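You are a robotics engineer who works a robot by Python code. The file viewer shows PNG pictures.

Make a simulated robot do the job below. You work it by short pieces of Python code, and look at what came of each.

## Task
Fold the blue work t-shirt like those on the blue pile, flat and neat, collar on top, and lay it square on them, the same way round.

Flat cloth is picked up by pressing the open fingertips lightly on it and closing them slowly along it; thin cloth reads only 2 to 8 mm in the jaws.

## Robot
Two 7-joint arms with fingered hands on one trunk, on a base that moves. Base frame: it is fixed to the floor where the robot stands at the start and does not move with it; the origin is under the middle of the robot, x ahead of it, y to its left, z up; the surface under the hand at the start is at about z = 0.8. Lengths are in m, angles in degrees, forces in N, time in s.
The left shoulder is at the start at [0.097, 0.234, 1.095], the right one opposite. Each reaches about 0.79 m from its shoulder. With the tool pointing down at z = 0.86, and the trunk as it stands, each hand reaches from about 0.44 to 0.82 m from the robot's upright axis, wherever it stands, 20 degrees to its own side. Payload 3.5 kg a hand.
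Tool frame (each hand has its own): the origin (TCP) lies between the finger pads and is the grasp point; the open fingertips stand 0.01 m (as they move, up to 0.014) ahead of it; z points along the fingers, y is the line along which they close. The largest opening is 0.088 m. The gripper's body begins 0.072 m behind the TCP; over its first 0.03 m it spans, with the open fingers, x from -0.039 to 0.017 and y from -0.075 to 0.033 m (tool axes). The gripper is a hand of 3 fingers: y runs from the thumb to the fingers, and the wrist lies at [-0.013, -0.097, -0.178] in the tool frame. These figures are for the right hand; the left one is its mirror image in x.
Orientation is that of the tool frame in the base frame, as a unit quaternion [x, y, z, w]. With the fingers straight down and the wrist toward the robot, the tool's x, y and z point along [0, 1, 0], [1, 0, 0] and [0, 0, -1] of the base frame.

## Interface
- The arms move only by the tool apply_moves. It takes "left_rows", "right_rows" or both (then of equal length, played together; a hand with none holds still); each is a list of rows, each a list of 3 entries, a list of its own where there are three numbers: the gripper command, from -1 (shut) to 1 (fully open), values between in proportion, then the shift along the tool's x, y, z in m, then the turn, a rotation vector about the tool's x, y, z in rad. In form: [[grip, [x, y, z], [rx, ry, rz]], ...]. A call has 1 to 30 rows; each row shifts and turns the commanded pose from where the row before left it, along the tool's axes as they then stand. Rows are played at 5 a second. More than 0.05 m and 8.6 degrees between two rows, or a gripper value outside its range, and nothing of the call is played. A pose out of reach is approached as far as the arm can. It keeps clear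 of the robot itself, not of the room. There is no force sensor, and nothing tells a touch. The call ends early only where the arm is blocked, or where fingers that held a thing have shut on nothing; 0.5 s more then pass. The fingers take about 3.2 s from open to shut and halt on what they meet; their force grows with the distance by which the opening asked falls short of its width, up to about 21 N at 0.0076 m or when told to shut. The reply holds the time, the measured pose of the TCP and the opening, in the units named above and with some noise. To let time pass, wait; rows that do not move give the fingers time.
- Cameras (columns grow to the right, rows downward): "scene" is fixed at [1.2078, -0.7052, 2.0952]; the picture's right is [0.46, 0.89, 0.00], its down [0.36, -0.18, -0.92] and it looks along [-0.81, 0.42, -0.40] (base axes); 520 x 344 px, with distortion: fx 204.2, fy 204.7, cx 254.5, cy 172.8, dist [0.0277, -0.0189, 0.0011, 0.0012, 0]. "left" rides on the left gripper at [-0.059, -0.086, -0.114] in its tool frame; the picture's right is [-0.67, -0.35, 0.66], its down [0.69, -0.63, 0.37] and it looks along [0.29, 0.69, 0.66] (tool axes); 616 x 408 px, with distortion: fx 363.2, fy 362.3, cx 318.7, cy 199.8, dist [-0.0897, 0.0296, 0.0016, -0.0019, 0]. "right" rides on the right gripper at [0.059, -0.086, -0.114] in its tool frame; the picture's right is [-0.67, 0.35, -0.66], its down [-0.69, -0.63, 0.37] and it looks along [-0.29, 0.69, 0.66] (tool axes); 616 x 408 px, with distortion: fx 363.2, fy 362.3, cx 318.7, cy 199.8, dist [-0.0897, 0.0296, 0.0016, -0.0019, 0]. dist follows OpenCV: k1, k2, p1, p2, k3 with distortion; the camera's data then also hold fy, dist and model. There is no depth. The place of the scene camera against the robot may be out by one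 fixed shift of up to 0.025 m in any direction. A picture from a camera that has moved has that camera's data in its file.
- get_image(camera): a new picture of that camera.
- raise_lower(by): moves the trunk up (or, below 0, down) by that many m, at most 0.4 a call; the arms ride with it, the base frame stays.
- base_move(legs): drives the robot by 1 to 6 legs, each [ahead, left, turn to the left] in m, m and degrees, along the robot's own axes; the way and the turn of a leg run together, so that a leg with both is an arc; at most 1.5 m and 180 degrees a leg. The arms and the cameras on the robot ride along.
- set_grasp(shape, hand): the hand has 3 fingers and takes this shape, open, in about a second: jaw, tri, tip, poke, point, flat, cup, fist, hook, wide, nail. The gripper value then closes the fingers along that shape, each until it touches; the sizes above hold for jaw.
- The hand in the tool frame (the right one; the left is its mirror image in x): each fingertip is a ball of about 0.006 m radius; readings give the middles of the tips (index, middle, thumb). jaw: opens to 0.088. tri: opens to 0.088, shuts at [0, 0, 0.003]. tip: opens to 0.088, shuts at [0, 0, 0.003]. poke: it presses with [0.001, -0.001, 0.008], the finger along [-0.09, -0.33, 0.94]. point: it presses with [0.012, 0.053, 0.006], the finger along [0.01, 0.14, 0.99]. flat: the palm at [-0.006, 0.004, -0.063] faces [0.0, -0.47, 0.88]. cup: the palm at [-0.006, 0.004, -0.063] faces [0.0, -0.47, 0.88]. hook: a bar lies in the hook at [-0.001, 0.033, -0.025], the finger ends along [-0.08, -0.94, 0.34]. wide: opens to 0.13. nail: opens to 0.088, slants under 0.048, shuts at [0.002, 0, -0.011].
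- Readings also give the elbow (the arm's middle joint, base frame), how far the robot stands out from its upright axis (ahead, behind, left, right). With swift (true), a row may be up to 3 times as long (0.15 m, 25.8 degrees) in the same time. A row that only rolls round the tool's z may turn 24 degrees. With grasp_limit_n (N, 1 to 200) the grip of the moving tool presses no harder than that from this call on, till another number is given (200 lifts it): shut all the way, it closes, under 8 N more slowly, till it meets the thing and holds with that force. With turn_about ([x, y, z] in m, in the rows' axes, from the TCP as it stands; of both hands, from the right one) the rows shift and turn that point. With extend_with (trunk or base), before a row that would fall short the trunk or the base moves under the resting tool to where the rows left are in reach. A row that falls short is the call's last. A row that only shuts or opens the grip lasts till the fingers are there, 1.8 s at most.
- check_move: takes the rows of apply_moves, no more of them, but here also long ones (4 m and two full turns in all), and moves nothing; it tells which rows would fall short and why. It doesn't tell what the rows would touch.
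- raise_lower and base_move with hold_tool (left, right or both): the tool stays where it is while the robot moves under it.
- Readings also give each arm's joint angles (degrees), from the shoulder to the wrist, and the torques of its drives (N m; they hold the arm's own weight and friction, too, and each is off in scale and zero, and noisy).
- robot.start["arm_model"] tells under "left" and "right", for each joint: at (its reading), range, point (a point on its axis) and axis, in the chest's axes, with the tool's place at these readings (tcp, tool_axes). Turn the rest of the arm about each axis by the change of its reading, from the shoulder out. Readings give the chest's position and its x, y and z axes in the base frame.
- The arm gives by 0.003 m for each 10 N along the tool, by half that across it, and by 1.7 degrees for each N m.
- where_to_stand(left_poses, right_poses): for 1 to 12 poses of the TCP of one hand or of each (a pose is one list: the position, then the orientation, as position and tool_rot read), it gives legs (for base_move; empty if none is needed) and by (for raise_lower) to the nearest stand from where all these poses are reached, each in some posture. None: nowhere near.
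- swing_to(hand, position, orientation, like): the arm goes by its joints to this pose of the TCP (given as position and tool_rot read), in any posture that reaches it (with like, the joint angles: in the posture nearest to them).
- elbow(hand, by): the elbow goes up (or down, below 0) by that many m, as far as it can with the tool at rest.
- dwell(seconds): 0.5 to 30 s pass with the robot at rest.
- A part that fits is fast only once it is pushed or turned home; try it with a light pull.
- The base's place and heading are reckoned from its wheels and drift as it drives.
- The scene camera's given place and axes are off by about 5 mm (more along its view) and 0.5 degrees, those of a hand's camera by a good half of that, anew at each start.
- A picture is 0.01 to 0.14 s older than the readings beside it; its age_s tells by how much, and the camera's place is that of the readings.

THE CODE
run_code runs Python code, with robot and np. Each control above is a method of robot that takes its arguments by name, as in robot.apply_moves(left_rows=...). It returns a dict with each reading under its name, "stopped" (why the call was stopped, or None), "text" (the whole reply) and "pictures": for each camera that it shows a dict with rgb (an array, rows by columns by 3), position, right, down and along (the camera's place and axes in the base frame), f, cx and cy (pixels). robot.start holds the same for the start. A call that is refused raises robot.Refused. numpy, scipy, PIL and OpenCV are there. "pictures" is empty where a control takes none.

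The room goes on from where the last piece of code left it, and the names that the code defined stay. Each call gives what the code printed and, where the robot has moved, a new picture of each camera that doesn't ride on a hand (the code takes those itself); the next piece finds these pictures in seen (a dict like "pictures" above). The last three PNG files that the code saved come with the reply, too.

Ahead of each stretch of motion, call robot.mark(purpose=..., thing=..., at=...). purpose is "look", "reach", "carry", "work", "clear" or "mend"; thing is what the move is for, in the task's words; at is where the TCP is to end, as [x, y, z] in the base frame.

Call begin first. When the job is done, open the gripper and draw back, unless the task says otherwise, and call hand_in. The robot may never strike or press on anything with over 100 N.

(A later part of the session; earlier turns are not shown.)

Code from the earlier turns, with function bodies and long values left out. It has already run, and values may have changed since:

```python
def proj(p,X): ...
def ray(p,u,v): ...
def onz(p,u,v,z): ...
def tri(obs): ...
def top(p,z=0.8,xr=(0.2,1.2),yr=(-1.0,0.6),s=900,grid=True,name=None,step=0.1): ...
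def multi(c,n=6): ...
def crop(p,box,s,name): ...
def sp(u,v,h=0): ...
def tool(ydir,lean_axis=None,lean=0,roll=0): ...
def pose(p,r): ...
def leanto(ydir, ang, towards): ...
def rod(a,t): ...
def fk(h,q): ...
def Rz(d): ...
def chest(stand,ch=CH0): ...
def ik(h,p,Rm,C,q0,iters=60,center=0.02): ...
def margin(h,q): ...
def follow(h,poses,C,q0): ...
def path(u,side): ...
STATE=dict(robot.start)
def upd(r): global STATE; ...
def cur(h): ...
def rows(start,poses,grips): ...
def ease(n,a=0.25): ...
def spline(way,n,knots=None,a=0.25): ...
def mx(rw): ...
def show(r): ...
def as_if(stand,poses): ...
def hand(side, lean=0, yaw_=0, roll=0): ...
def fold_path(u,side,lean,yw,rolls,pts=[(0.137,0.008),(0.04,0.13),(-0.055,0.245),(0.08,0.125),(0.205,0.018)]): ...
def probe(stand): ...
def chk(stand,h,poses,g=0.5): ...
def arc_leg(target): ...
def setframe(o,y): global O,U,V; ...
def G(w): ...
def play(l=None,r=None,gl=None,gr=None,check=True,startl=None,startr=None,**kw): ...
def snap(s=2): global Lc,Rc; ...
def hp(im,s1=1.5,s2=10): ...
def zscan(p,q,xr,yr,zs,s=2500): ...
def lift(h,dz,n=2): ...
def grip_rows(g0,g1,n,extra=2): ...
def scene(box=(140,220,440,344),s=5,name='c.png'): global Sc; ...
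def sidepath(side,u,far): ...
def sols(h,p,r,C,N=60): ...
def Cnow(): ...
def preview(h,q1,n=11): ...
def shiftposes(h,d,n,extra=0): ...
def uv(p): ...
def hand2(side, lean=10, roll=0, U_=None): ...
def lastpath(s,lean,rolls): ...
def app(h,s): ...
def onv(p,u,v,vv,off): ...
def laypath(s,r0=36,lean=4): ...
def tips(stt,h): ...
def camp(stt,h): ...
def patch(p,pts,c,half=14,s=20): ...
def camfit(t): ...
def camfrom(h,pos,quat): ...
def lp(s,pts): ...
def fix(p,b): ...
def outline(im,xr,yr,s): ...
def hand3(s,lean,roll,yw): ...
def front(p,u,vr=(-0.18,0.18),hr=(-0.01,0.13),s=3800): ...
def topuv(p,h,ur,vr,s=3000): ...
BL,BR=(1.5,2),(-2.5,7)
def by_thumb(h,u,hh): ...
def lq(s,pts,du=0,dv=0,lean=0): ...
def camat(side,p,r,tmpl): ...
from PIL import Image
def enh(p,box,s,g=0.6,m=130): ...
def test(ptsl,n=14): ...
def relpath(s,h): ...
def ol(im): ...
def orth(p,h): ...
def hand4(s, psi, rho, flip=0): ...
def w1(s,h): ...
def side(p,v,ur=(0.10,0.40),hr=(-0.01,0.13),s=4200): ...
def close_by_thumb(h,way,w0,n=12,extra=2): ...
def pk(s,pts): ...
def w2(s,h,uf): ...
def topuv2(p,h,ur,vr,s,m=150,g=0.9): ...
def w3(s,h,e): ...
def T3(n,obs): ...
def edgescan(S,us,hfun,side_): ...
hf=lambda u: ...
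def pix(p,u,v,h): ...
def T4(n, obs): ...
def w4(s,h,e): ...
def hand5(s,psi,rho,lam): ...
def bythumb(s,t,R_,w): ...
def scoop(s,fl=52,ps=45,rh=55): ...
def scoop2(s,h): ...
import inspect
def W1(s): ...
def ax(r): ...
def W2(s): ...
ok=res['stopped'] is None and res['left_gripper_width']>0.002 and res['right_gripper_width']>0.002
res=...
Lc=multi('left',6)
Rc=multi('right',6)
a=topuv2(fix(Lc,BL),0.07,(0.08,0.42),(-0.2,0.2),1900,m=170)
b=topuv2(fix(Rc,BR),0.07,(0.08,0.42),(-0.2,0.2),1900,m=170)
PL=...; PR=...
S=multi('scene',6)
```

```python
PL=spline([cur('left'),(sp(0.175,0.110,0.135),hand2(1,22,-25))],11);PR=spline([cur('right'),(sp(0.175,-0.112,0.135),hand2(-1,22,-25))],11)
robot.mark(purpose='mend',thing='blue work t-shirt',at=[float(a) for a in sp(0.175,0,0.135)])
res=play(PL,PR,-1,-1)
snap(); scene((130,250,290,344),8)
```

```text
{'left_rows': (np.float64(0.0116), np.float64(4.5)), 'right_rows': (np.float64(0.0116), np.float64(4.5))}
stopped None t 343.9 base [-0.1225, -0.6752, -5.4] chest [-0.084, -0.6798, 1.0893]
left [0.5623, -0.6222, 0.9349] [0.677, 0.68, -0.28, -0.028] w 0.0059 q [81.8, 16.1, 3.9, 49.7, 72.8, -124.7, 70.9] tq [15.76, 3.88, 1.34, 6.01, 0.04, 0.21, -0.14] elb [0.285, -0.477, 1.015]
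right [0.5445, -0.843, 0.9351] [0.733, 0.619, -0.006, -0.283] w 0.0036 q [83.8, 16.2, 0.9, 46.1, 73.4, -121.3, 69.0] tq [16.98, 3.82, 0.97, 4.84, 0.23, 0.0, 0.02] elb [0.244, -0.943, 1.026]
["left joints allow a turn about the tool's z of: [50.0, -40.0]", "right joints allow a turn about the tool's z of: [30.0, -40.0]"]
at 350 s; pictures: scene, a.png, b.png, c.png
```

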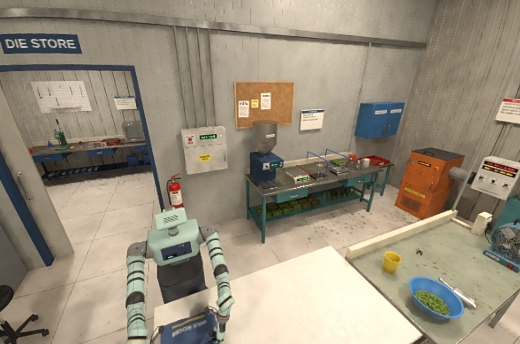

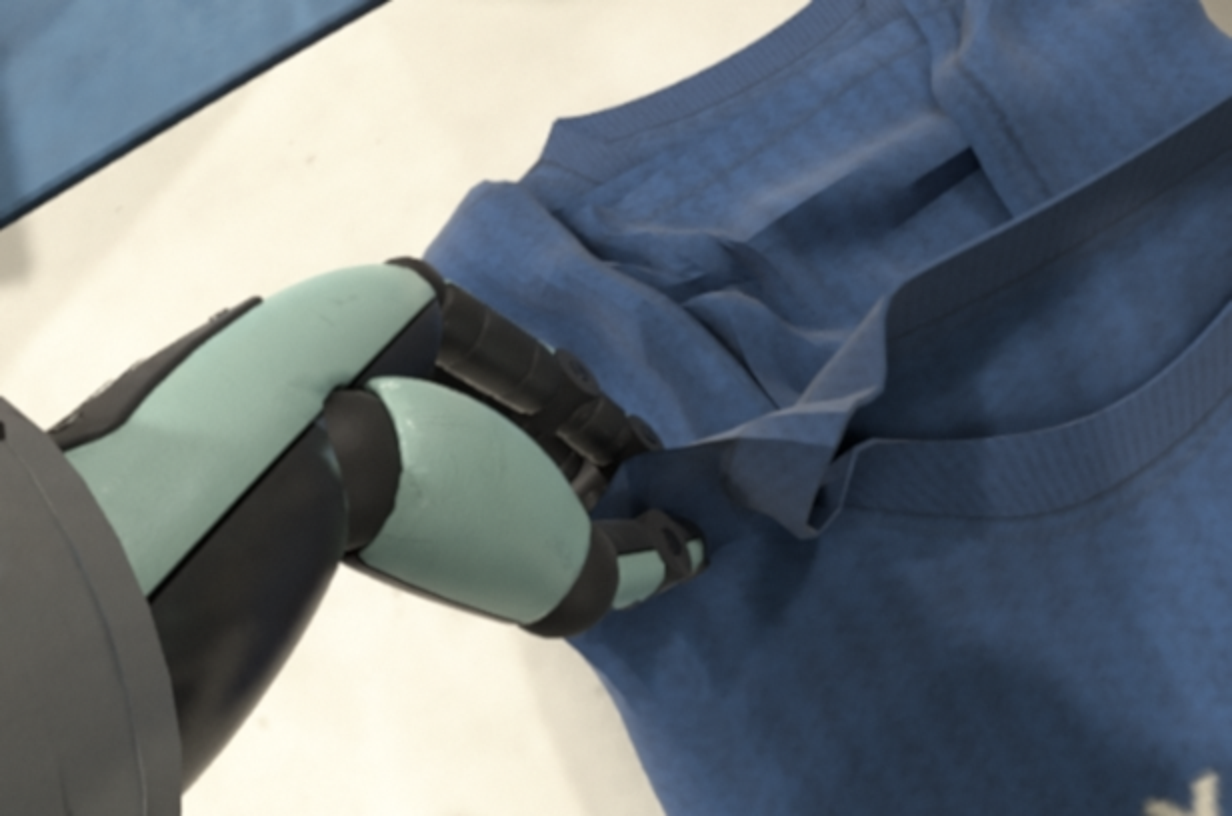

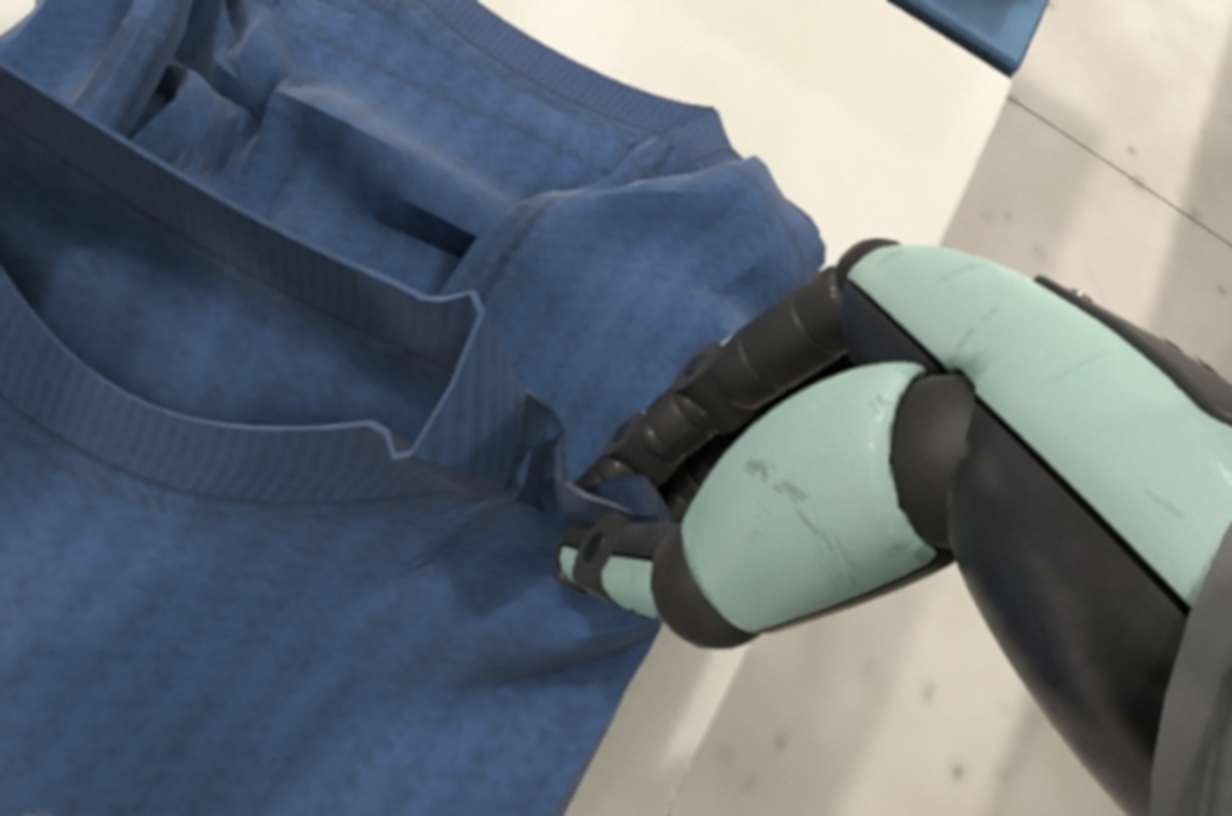

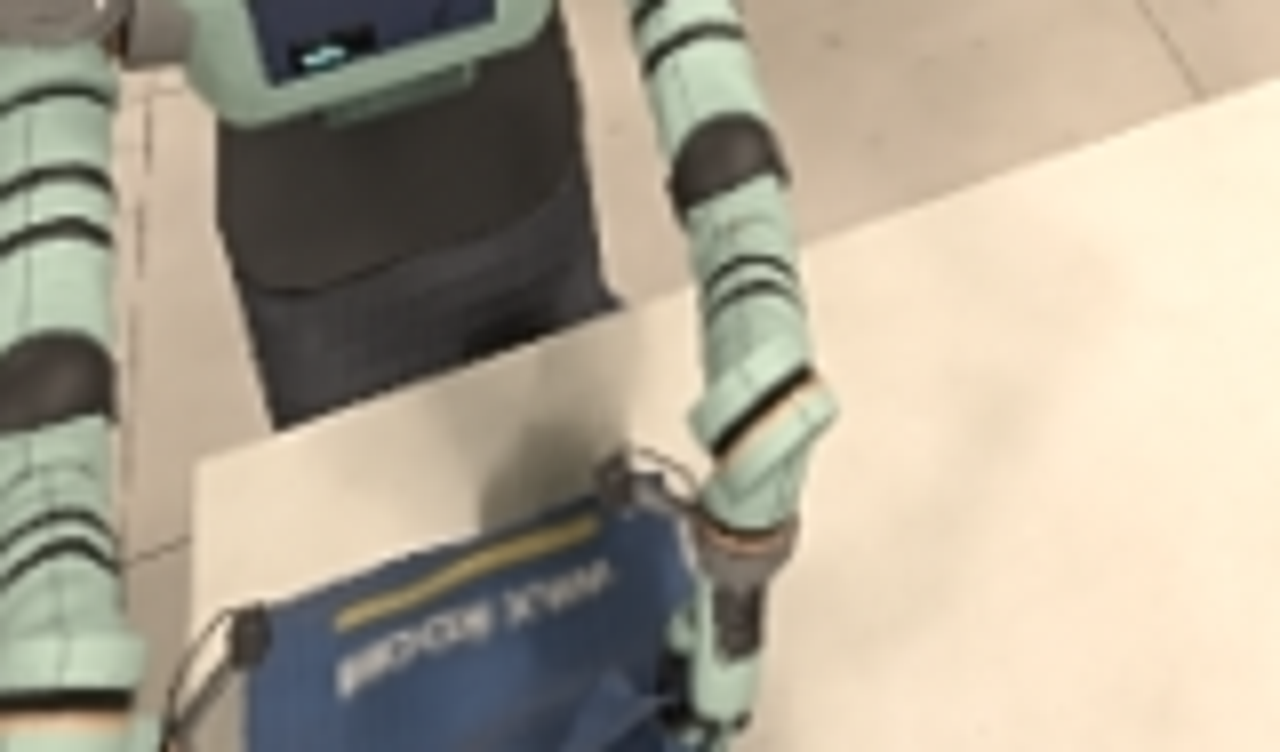

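```python
Lc=multi('left',6);Rc=multi('right',6)
print(uv(Lc['position']),uv(Rc['position']))
a=topuv2(fix(Lc,BL),0.045,(0.10,0.42),(-0.2,0.2),1900,m=150); b=topuv2(fix(Rc,BR),0.045,(0.10,0.42),(-0.2,0.2),1900,m=150)
Image.fromarray(np.hstack([a,b])).save('a.png')
a=topuv2(fix(Lc,BL),0.14,(0.04,0.30),(-0.2,0.2),1900,m=150); b=topuv2(fix(Rc,BR),0.14,(0.04,0.30),(-0.2,0.2),1900,m=150)
Image.fromarray(np.hstack([a,b])).save('b.png')
S=multi('scene',6)
Image.fromarray(topuv2(S,0.07,(-0.15,0.25),(-0.25,0.25),1800,m=200)).save('c.png')
```

```text
[0.1517 0.0977 0.286 ] [ 0.1512 -0.1018  0.2881]
at 362 s; pictures: a.png, b.png, c.png
```

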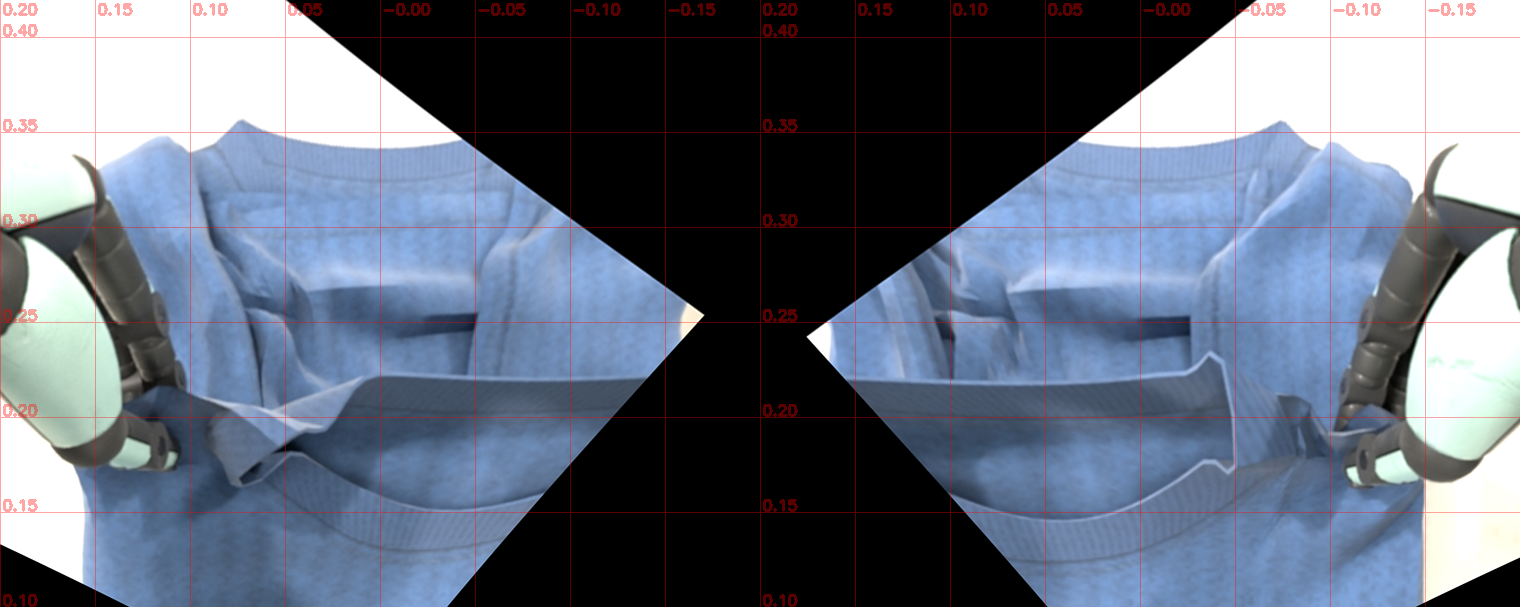

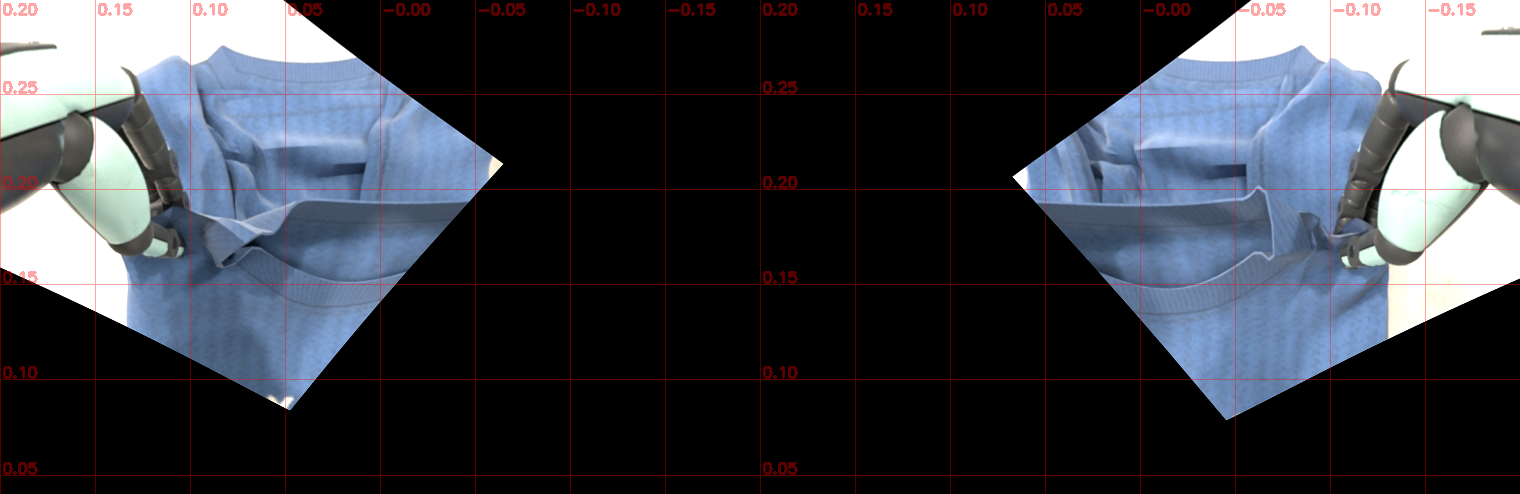

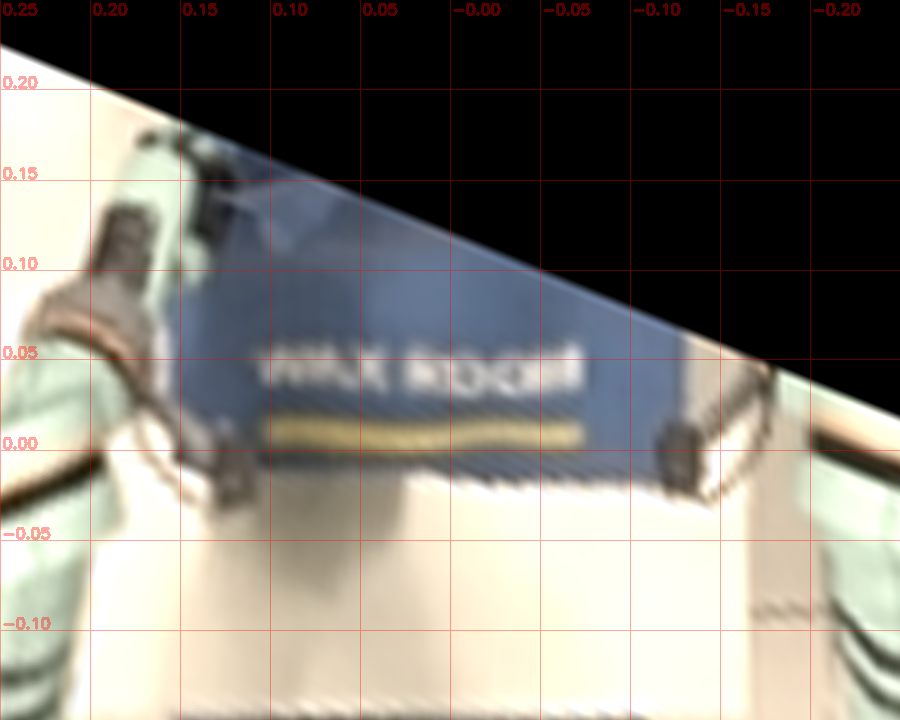

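```python
robot.mark(purpose='mend',thing='blue work t-shirt',at=[float(a) for a in sp(0.222,0,0.135)])
res=upd(robot.base_move(legs=[[0.047,0.001,0]])); show(res)
for h in('left','right'): print(uv(cur(h)[0]))
snap()
S=multi('scene',6)
Image.fromarray(topuv2(S,0.07,(-0.15,0.25),(-0.25,0.25),1800,m=200)).save('c.png')
```

```text
stopped None t 364.4 base [-0.0766, -0.6771, -5.1] chest [-0.0373, -0.6837, 1.0892]
left [0.609, -0.6258, 0.9351] [0.678, 0.679, -0.28, -0.028] w 0.0051 q [81.8, 16.2, 4.0, 49.9, 72.9, -124.8, 71.0] tq [14.97, 3.51, 1.53, 6.51, 0.11, 0.15, -0.09] elb [0.331, -0.481, 1.016]
right [0.591, -0.847, 0.9347] [0.733, 0.619, -0.006, -0.283] w 0.0036 q [83.8, 16.1, 0.9, 46.3, 73.4, -121.3, 69.1] tq [16.92, 3.55, 0.77, 4.95, 0.23, -0.05, 0.06] elb [0.29, -0.947, 1.025]
[0.2219 0.1094 0.1351]
[ 0.2217 -0.1126  0.1347]
at 371 s; pictures: scene, a.png, b.png, c.png
```

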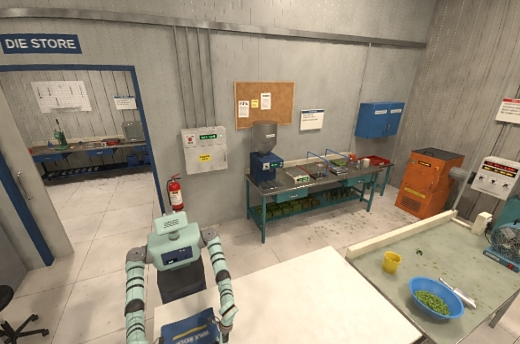

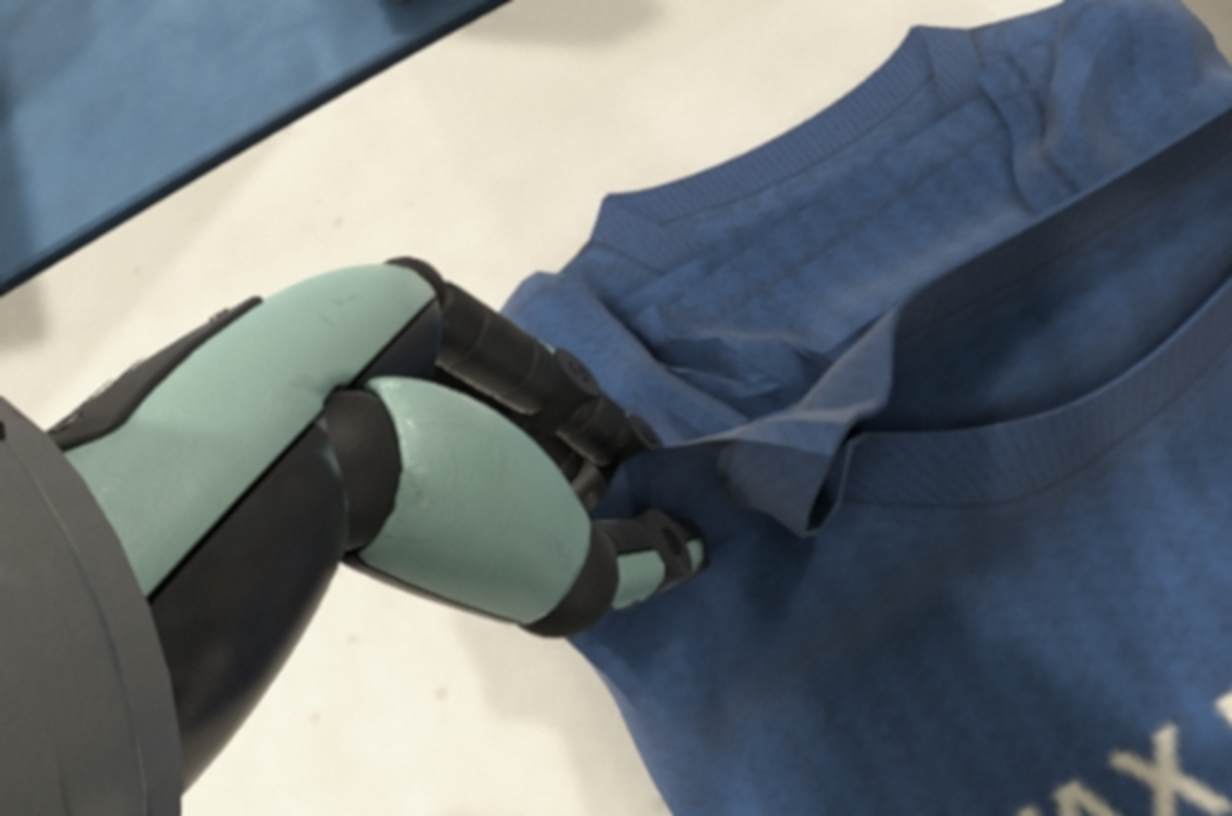

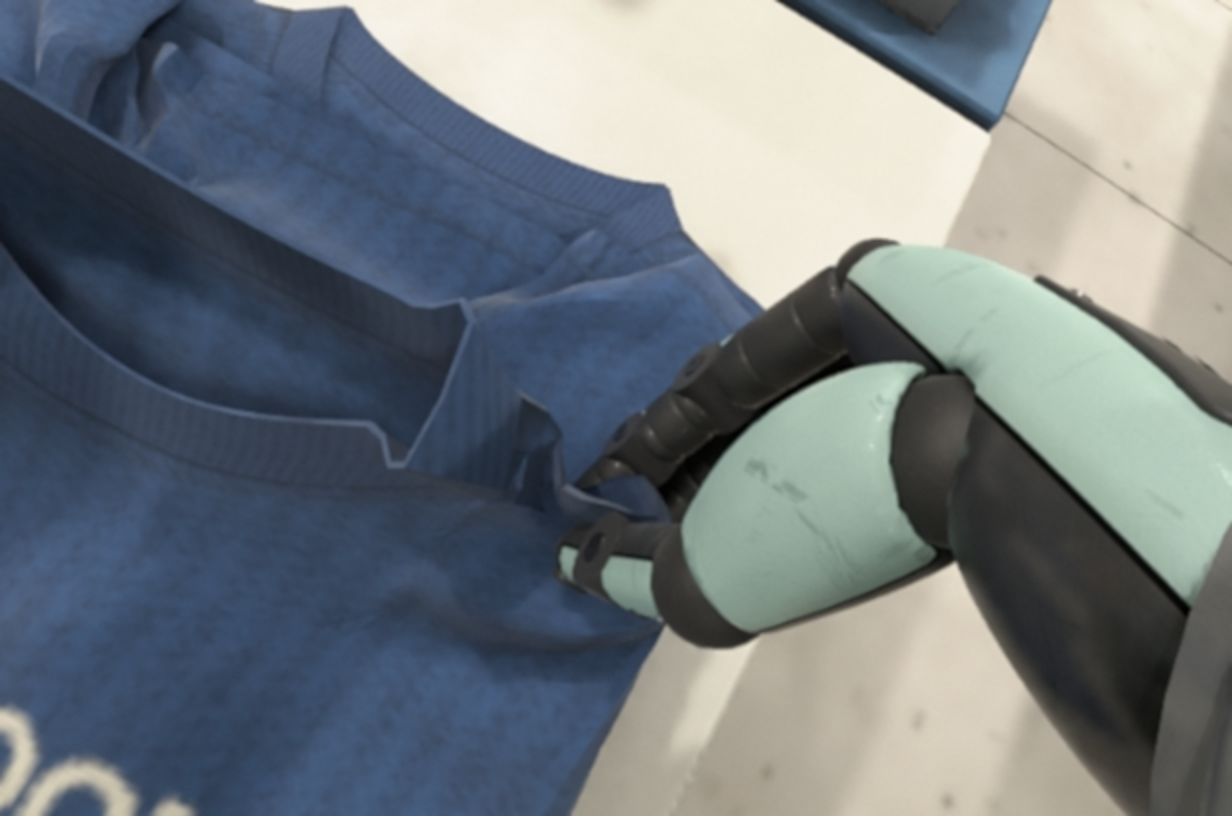

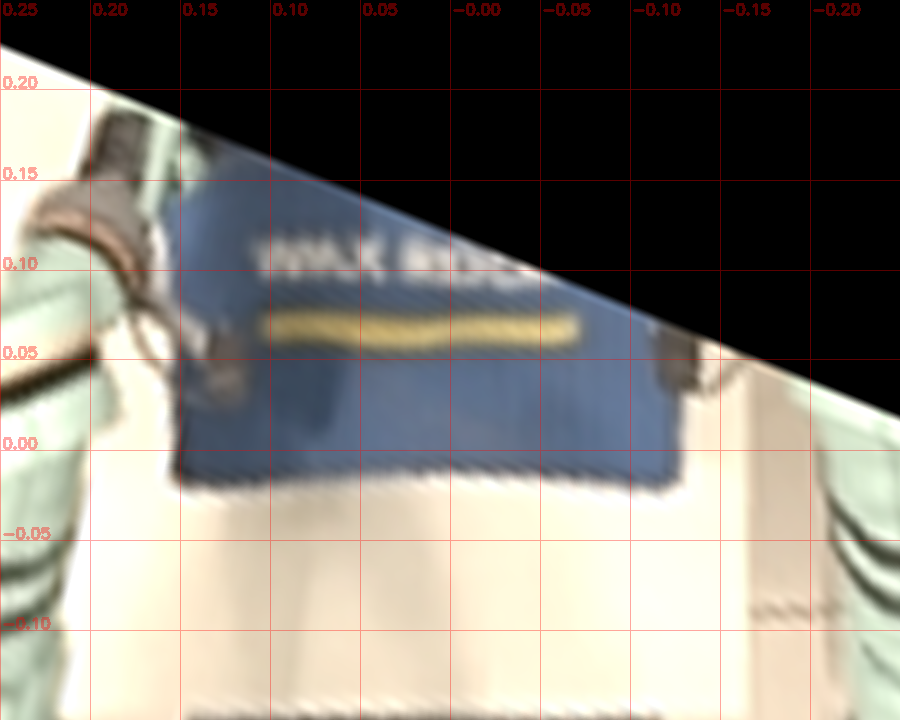

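```python
for ro in(-8,-5,-3,0):
    PL=spline([cur('left'),(sp(0.292,0.110,0.112),hand2(1,22,ro))],10);PR=spline([cur('right'),(sp(0.292,-0.113,0.112),hand2(-1,22,ro))],10)
    qs=[follow(h,P,Cnow(),STATE[h+'_joint angles'])[-1] for h,P in(('left',PL),('right',PR))]
    t=robot.check_move(left_rows=rows(cur('left'),PL,-1),right_rows=rows(cur('right'),PR,-1))['text']
    print(ro,[(q.round(0).tolist(),round(e,4)) for q,e,_ in qs],t.split('\n')[0])
    if 'fall short' not in t and min(q[3] for q,_,_ in qs)>28: break
robot.mark(purpose='mend',thing='blue work t-shirt',at=[float(a) for a in sp(0.292,0,0.112)])
res=play(PL,PR,-1,-1)
snap()
S=multi('scene',6)
Image.fromarray(topuv2(S,0.07,(-0.15,0.25),(-0.25,0.25),1800,m=200)).save('c.png')
```

```text
-8 [([85.0, 20.0, -10.0, 36.0, 64.0, -85.0, 46.0], np.float64(0.0)), ([88.0, 18.0, -11.0, 29.0, 64.0, -82.0, 43.0], np.float64(0.0))] every row is in reach
{'left_rows': (np.float64(0.009), np.float64(2.0)), 'right_rows': (np.float64(0.009), np.float64(2.1))}
stopped None t 377.6 base [-0.0768, -0.6771, -5.1] chest [-0.0381, -0.6835, 1.0893]
left [0.6787, -0.6304, 0.9125] [0.711, 0.673, -0.186, 0.078] w 0.0051 q [83.6, 17.7, -2.2, 38.4, 58.0, -88.8, 46.2] tq [15.81, 4.42, 1.72, 6.95, 0.01, 0.39, -0.15] elb [0.334, -0.479, 1.026]
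right [0.6614, -0.8533, 0.912] [0.729, 0.654, 0.092, -0.178] w 0.0036 q [86.8, 16.9, -5.0, 32.6, 58.9, -84.9, 43.7] tq [17.14, 4.19, 0.78, 5.63, 0.11, 0.2, 0.11] elb [0.293, -0.943, 1.042]
["left joints allow a turn about the tool's z of: [30.0, -30.0]", "right joints allow a turn about the tool's z of: [20.0, -20.0]"]
at 384 s; pictures: scene, a.png, b.png, c.png
```

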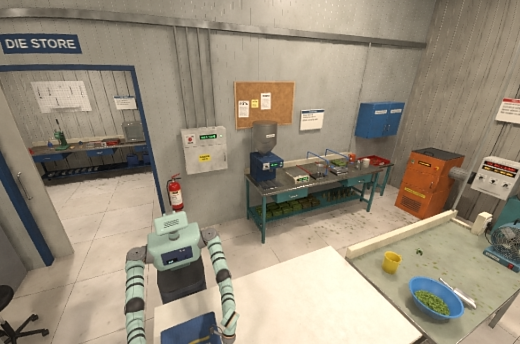

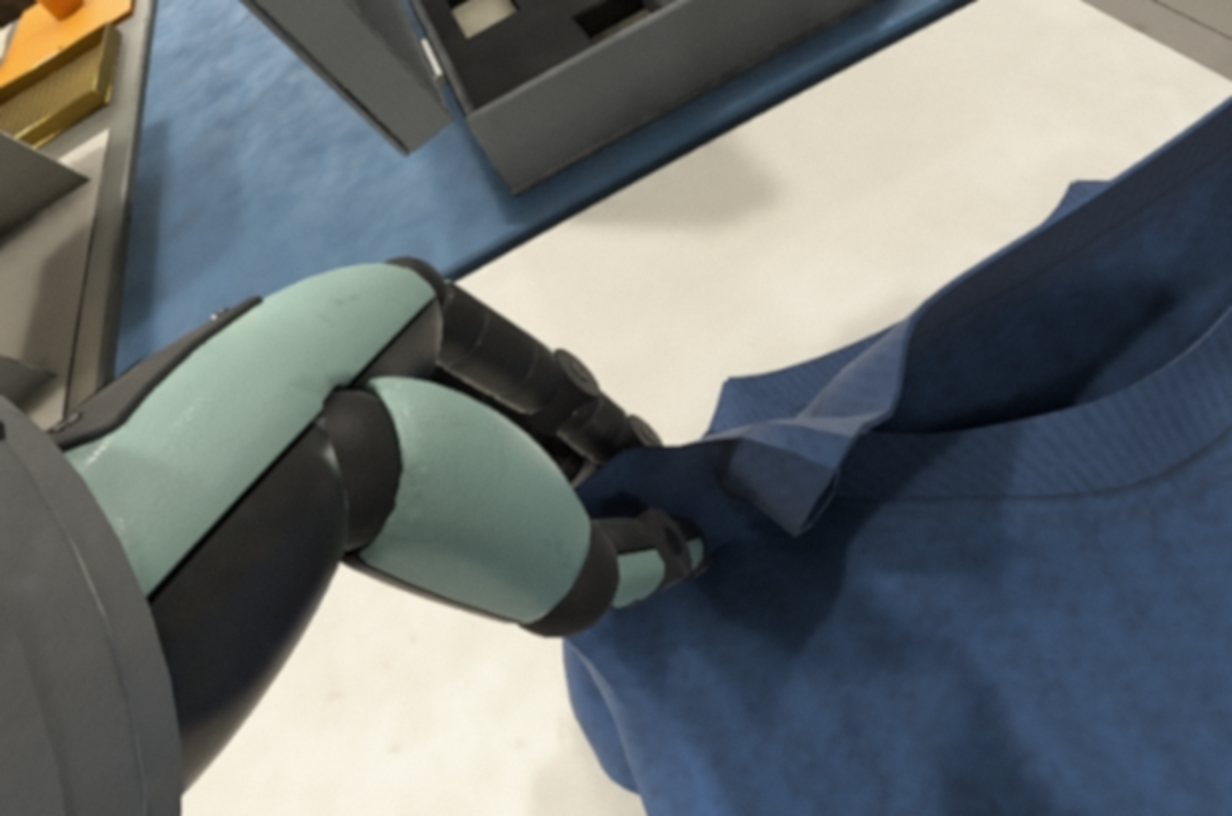

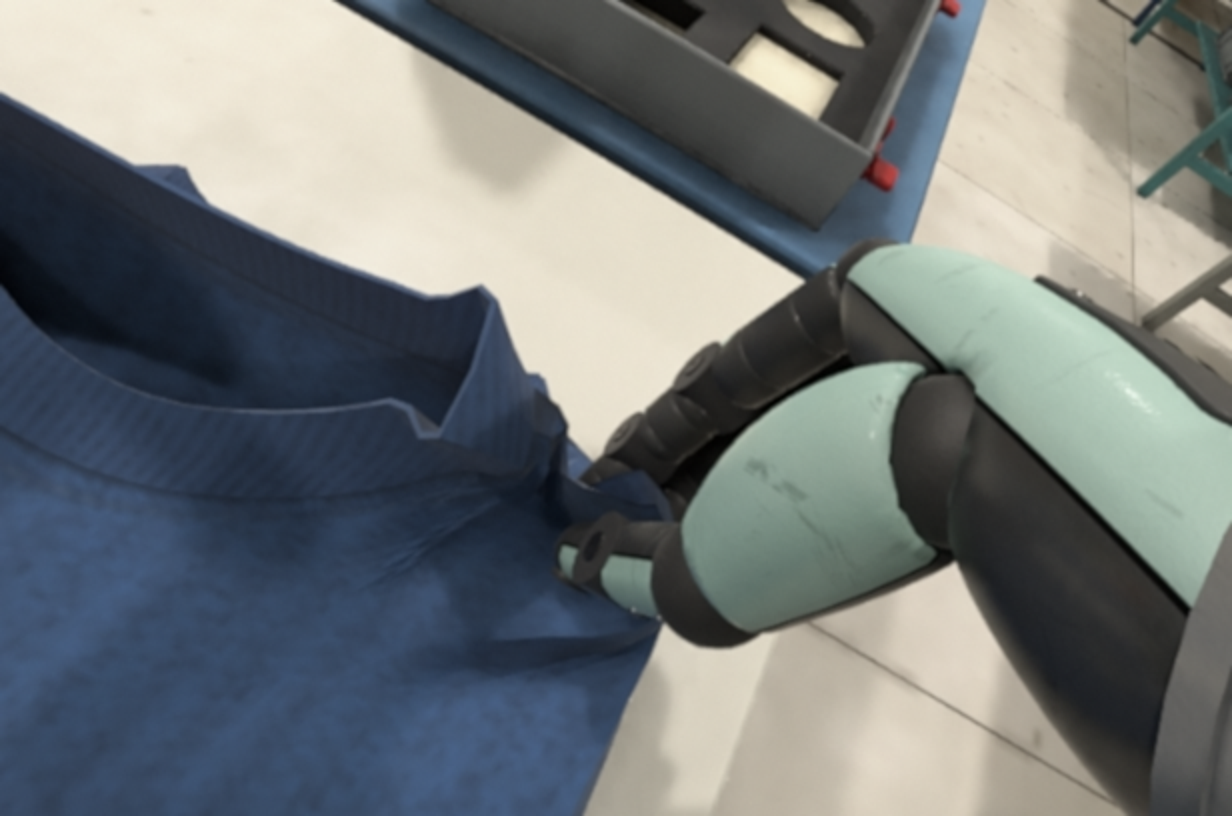

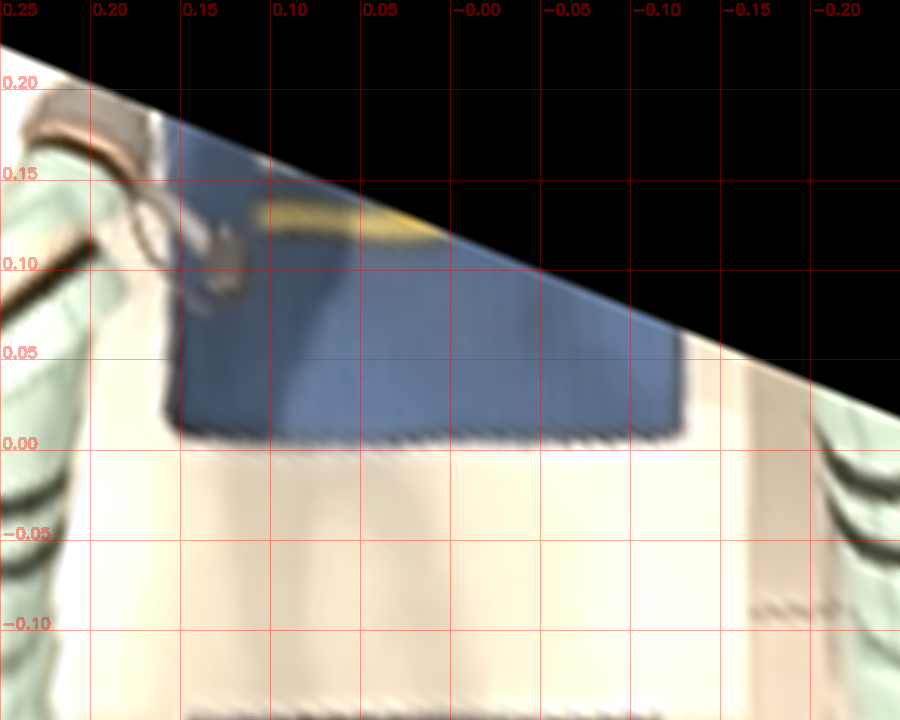

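```python
L_,R_=fix(Lc,BL),fix(Rc,BR)
T3('pile left tip',[(L_,727/2,380/2),(R_,187/2,167/2)]); T3('pile right tip',[(L_,1073/2,182/2),(R_,541/2,375/2)])
def seq(s):
    h='left' if s>0 else 'right'; vt=0.110 if s>0 else -0.113
    A=spline([cur(h),(sp(0.303,vt,0.096),hand2(s,22,-2))],4)
    ws=[0.012,0.018,0.024,0.030,0.036,0.042,0.046]
    B=[]
    for i,w in enumerate(ws):
        f=(i+1)/len(ws); B.append((sp(0.303+0.5*(w-0.005),vt,0.096+0.007*f),hand2(s,22,-2+12*f)))
    return A+B+[B[-1]],[-1]*4+[G(w) for w in ws]+[G(ws[-1])]
PL,gl=seq(1);PR,gr=seq(-1)
for h,P in(('left',PL),('right',PR)):
    print([int(q[3]) for q,e,_ in follow(h,P,Cnow(),STATE[h+'_joint angles'])])
robot.mark(purpose='mend',thing='blue work t-shirt',at=[float(a) for a in sp(0.323,0,0.10)])
res=play(PL,PR,gl,gr)
snap()
S=multi('scene',6)
Image.fromarray(topuv2(S,0.07,(-0.15,0.25),(-0.25,0.25),1800,m=200)).save('c.png')
```

```text
pile left tip [0.3634 0.0721 0.0404] [[0.3, 0.6], [0.3, -0.6]]
pile right tip [ 0.3649 -0.0743  0.036 ] [[0.6, 0.9], [0.5, -1.0]]
[36, 37, 38, 39, 40, 41, 42, 43, 44, 45, 46, 46]
[29, 31, 33, 34, 35, 36, 37, 38, 39, 40, 42, 42]
{'left_rows': (np.float64(0.006), np.float64(1.8)), 'right_rows': (np.float64(0.0058), np.float64(1.8))}
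stopped None t 387.5 base [-0.0768, -0.6771, -5.1] chest [-0.0382, -0.6835, 1.0893]
left [0.7095, -0.6329, 0.9027] [0.728, 0.653, -0.083, 0.19] w 0.0448 q [74.9, 17.9, -5.5, 49.0, 49.0, -68.0, 38.2] tq [15.53, 3.84, 2.21, 6.66, 0.14, 0.41, -0.05] elb [0.32, -0.464, 0.982]
right [0.6913, -0.8557, 0.9031] [0.707, 0.675, 0.199, -0.067] w 0.0441 q [76.8, 17.4, -7.9, 45.7, 50.8, -65.2, 36.3] tq [16.53, 3.17, 1.42, 5.33, 0.3, 0.33, 0.02] elb [0.277, -0.959, 0.99]
["left joints allow a turn about the tool's z of: [30.0, -50.0]", "right joints allow a turn about the tool's z of: [40.0, -30.0]"]
at 388 s; pictures: scene, a.png, b.png, c.png
```

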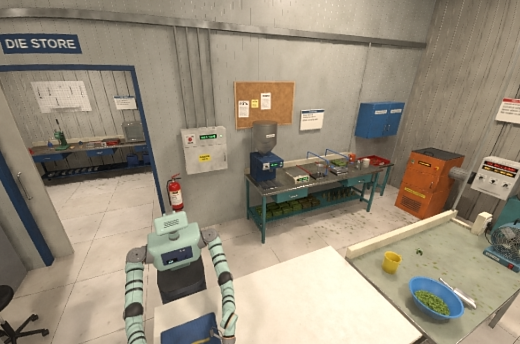

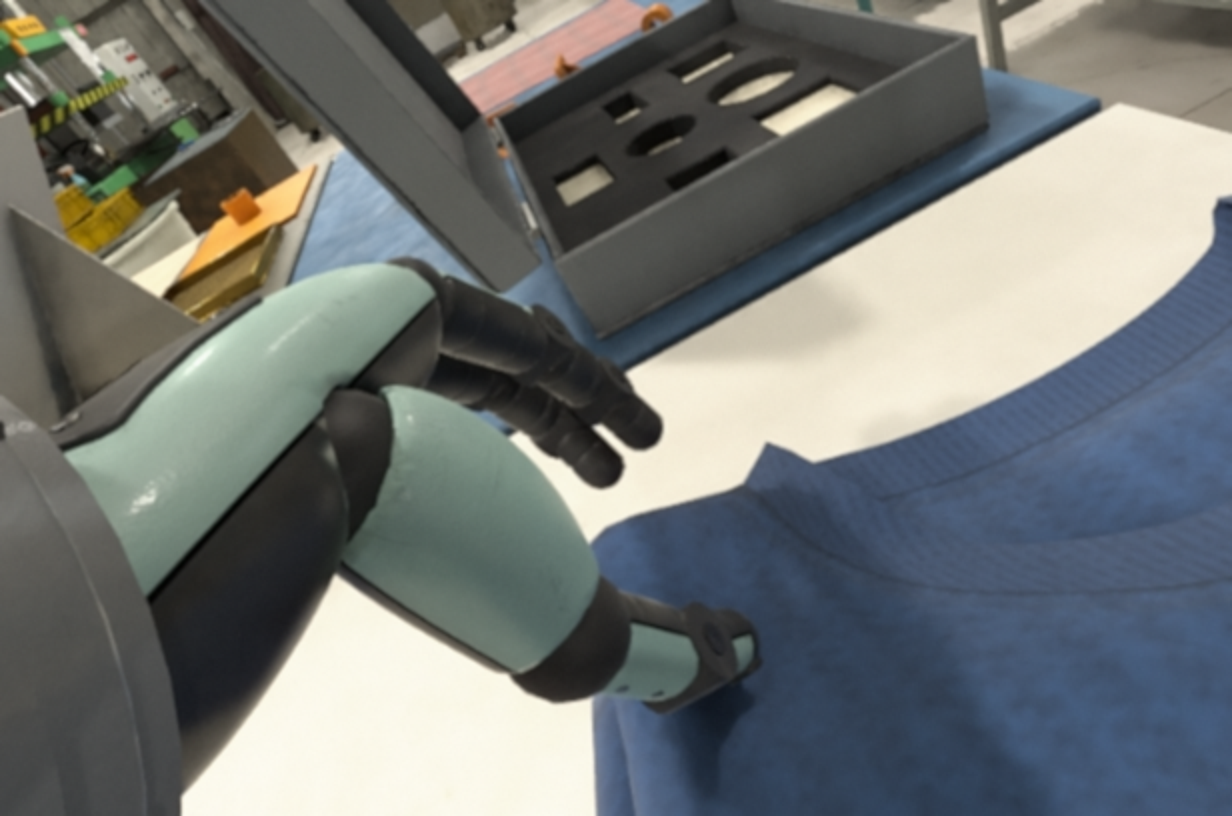

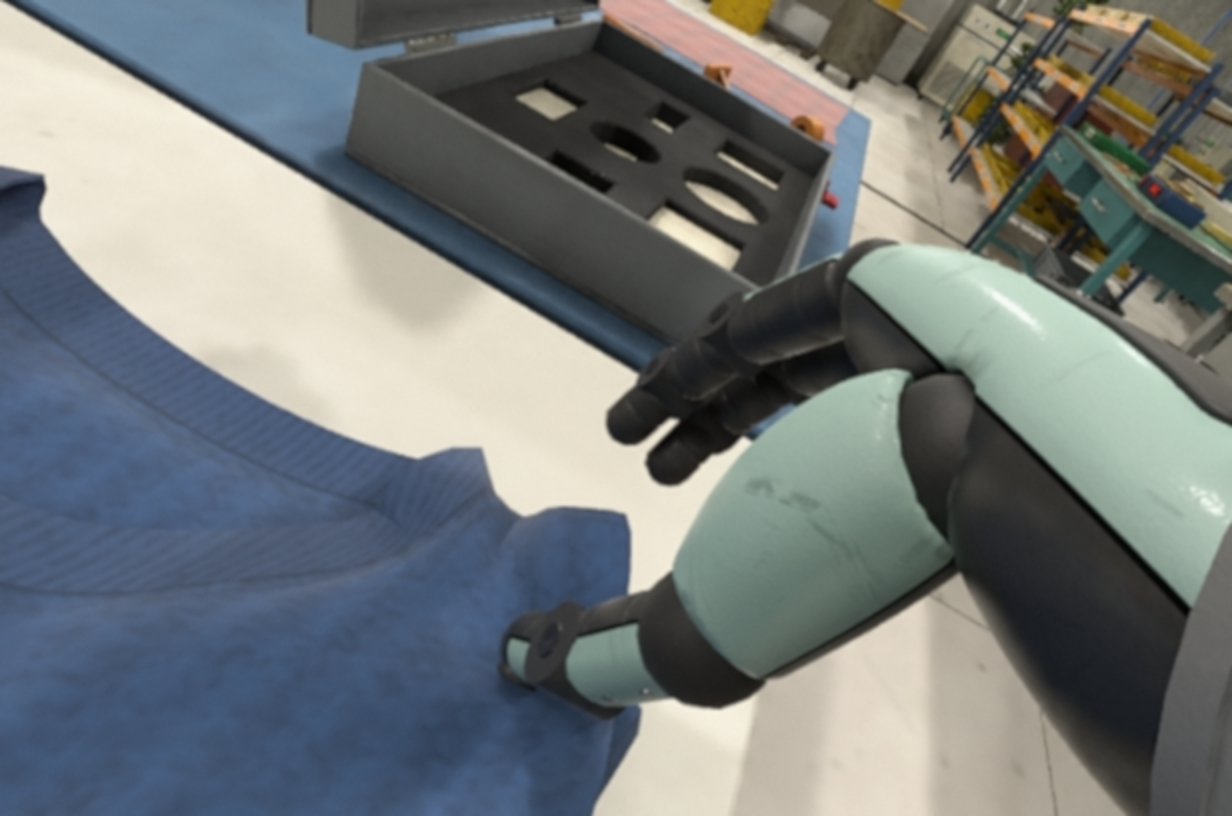

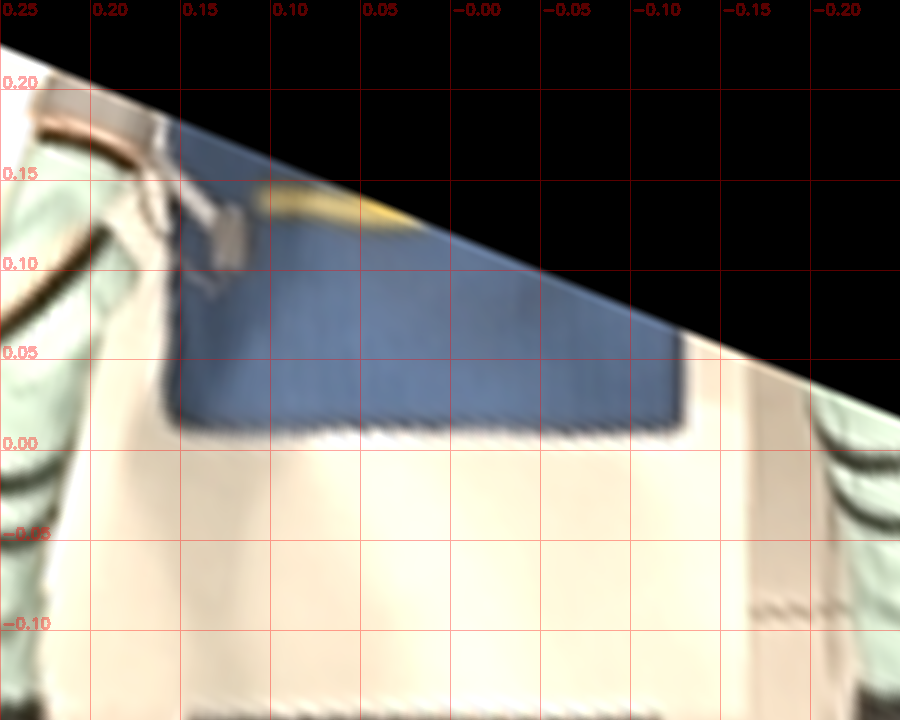

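```python
L_,R_=fix(Lc,BL),fix(Rc,BR)
T3('left tip',[(L_,768/2,444/2),(R_,43/2,176/2)]); T3('right tip',[(L_,1219/2,199/2),(R_,481/2,449/2)])
def seq(s):
    h='left' if s>0 else 'right'; p,r=cur(h); u0,v0,h0=uv(p)
    return spline([(p,r),(sp(u0-0.005,v0+s*0.003,0.15),hand2(s,20,12)),(sp(0.22,s*0.15,0.25),hand2(s,10,6)),(sp(0.07,s*0.19,0.29),hand2(s,4,-5))],14)
PL=seq(1);PR=seq(-1); g=[G(0.046)]*3+list(np.linspace(G(0.05),1,11))
robot.mark(purpose='clear',thing='blue work t-shirt',at=[float(a) for a in sp(0.07,0,0.29)])
res=play(PL,PR,g,g)
snap()
S=multi('scene',6)
Image.fromarray(topuv2(S,0.07,(-0.15,0.25),(-0.25,0.25),1800,m=200)).save('c.png')
```

```text
left tip [0.3614 0.0766 0.0697] [[0.8, 1.3], [0.8, -1.2]]
right tip [ 0.3602 -0.0751  0.0644] [[1.2, 1.5], [1.0, -1.7]]
{'left_rows': (np.float64(0.0342), np.float64(2.5)), 'right_rows': (np.float64(0.034), np.float64(2.5))}
stopped None t 391.5 base [-0.0768, -0.6771, -5.1] chest [-0.0395, -0.6834, 1.0901]
left [0.4641, -0.5326, 1.0885] [0.732, 0.679, -0.056, -0.007] w 0.0861 q [82.4, 59.4, -25.3, 109.1, 124.6, -140.4, 111.2] tq [11.15, 3.7, 5.38, -0.26, -0.09, 0.1, -0.08] elb [0.294, -0.292, 1.097]
right [0.4342, -0.9117, 1.0908] [0.735, 0.676, -0.003, -0.054] w 0.0827 q [84.4, 57.4, -27.0, 107.3, 123.4, -139.6, 109.8] tq [13.05, 3.66, 4.27, 0.04, -0.04, -0.06, 0.12] elb [0.225, -1.121, 1.101]
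["left joints allow a turn about the tool's z of: [90.0, -80.0]", "right joints allow a turn about the tool's z of: [80.0, -90.0]"]
at 392 s; pictures: scene, a.png, b.png, c.png
```

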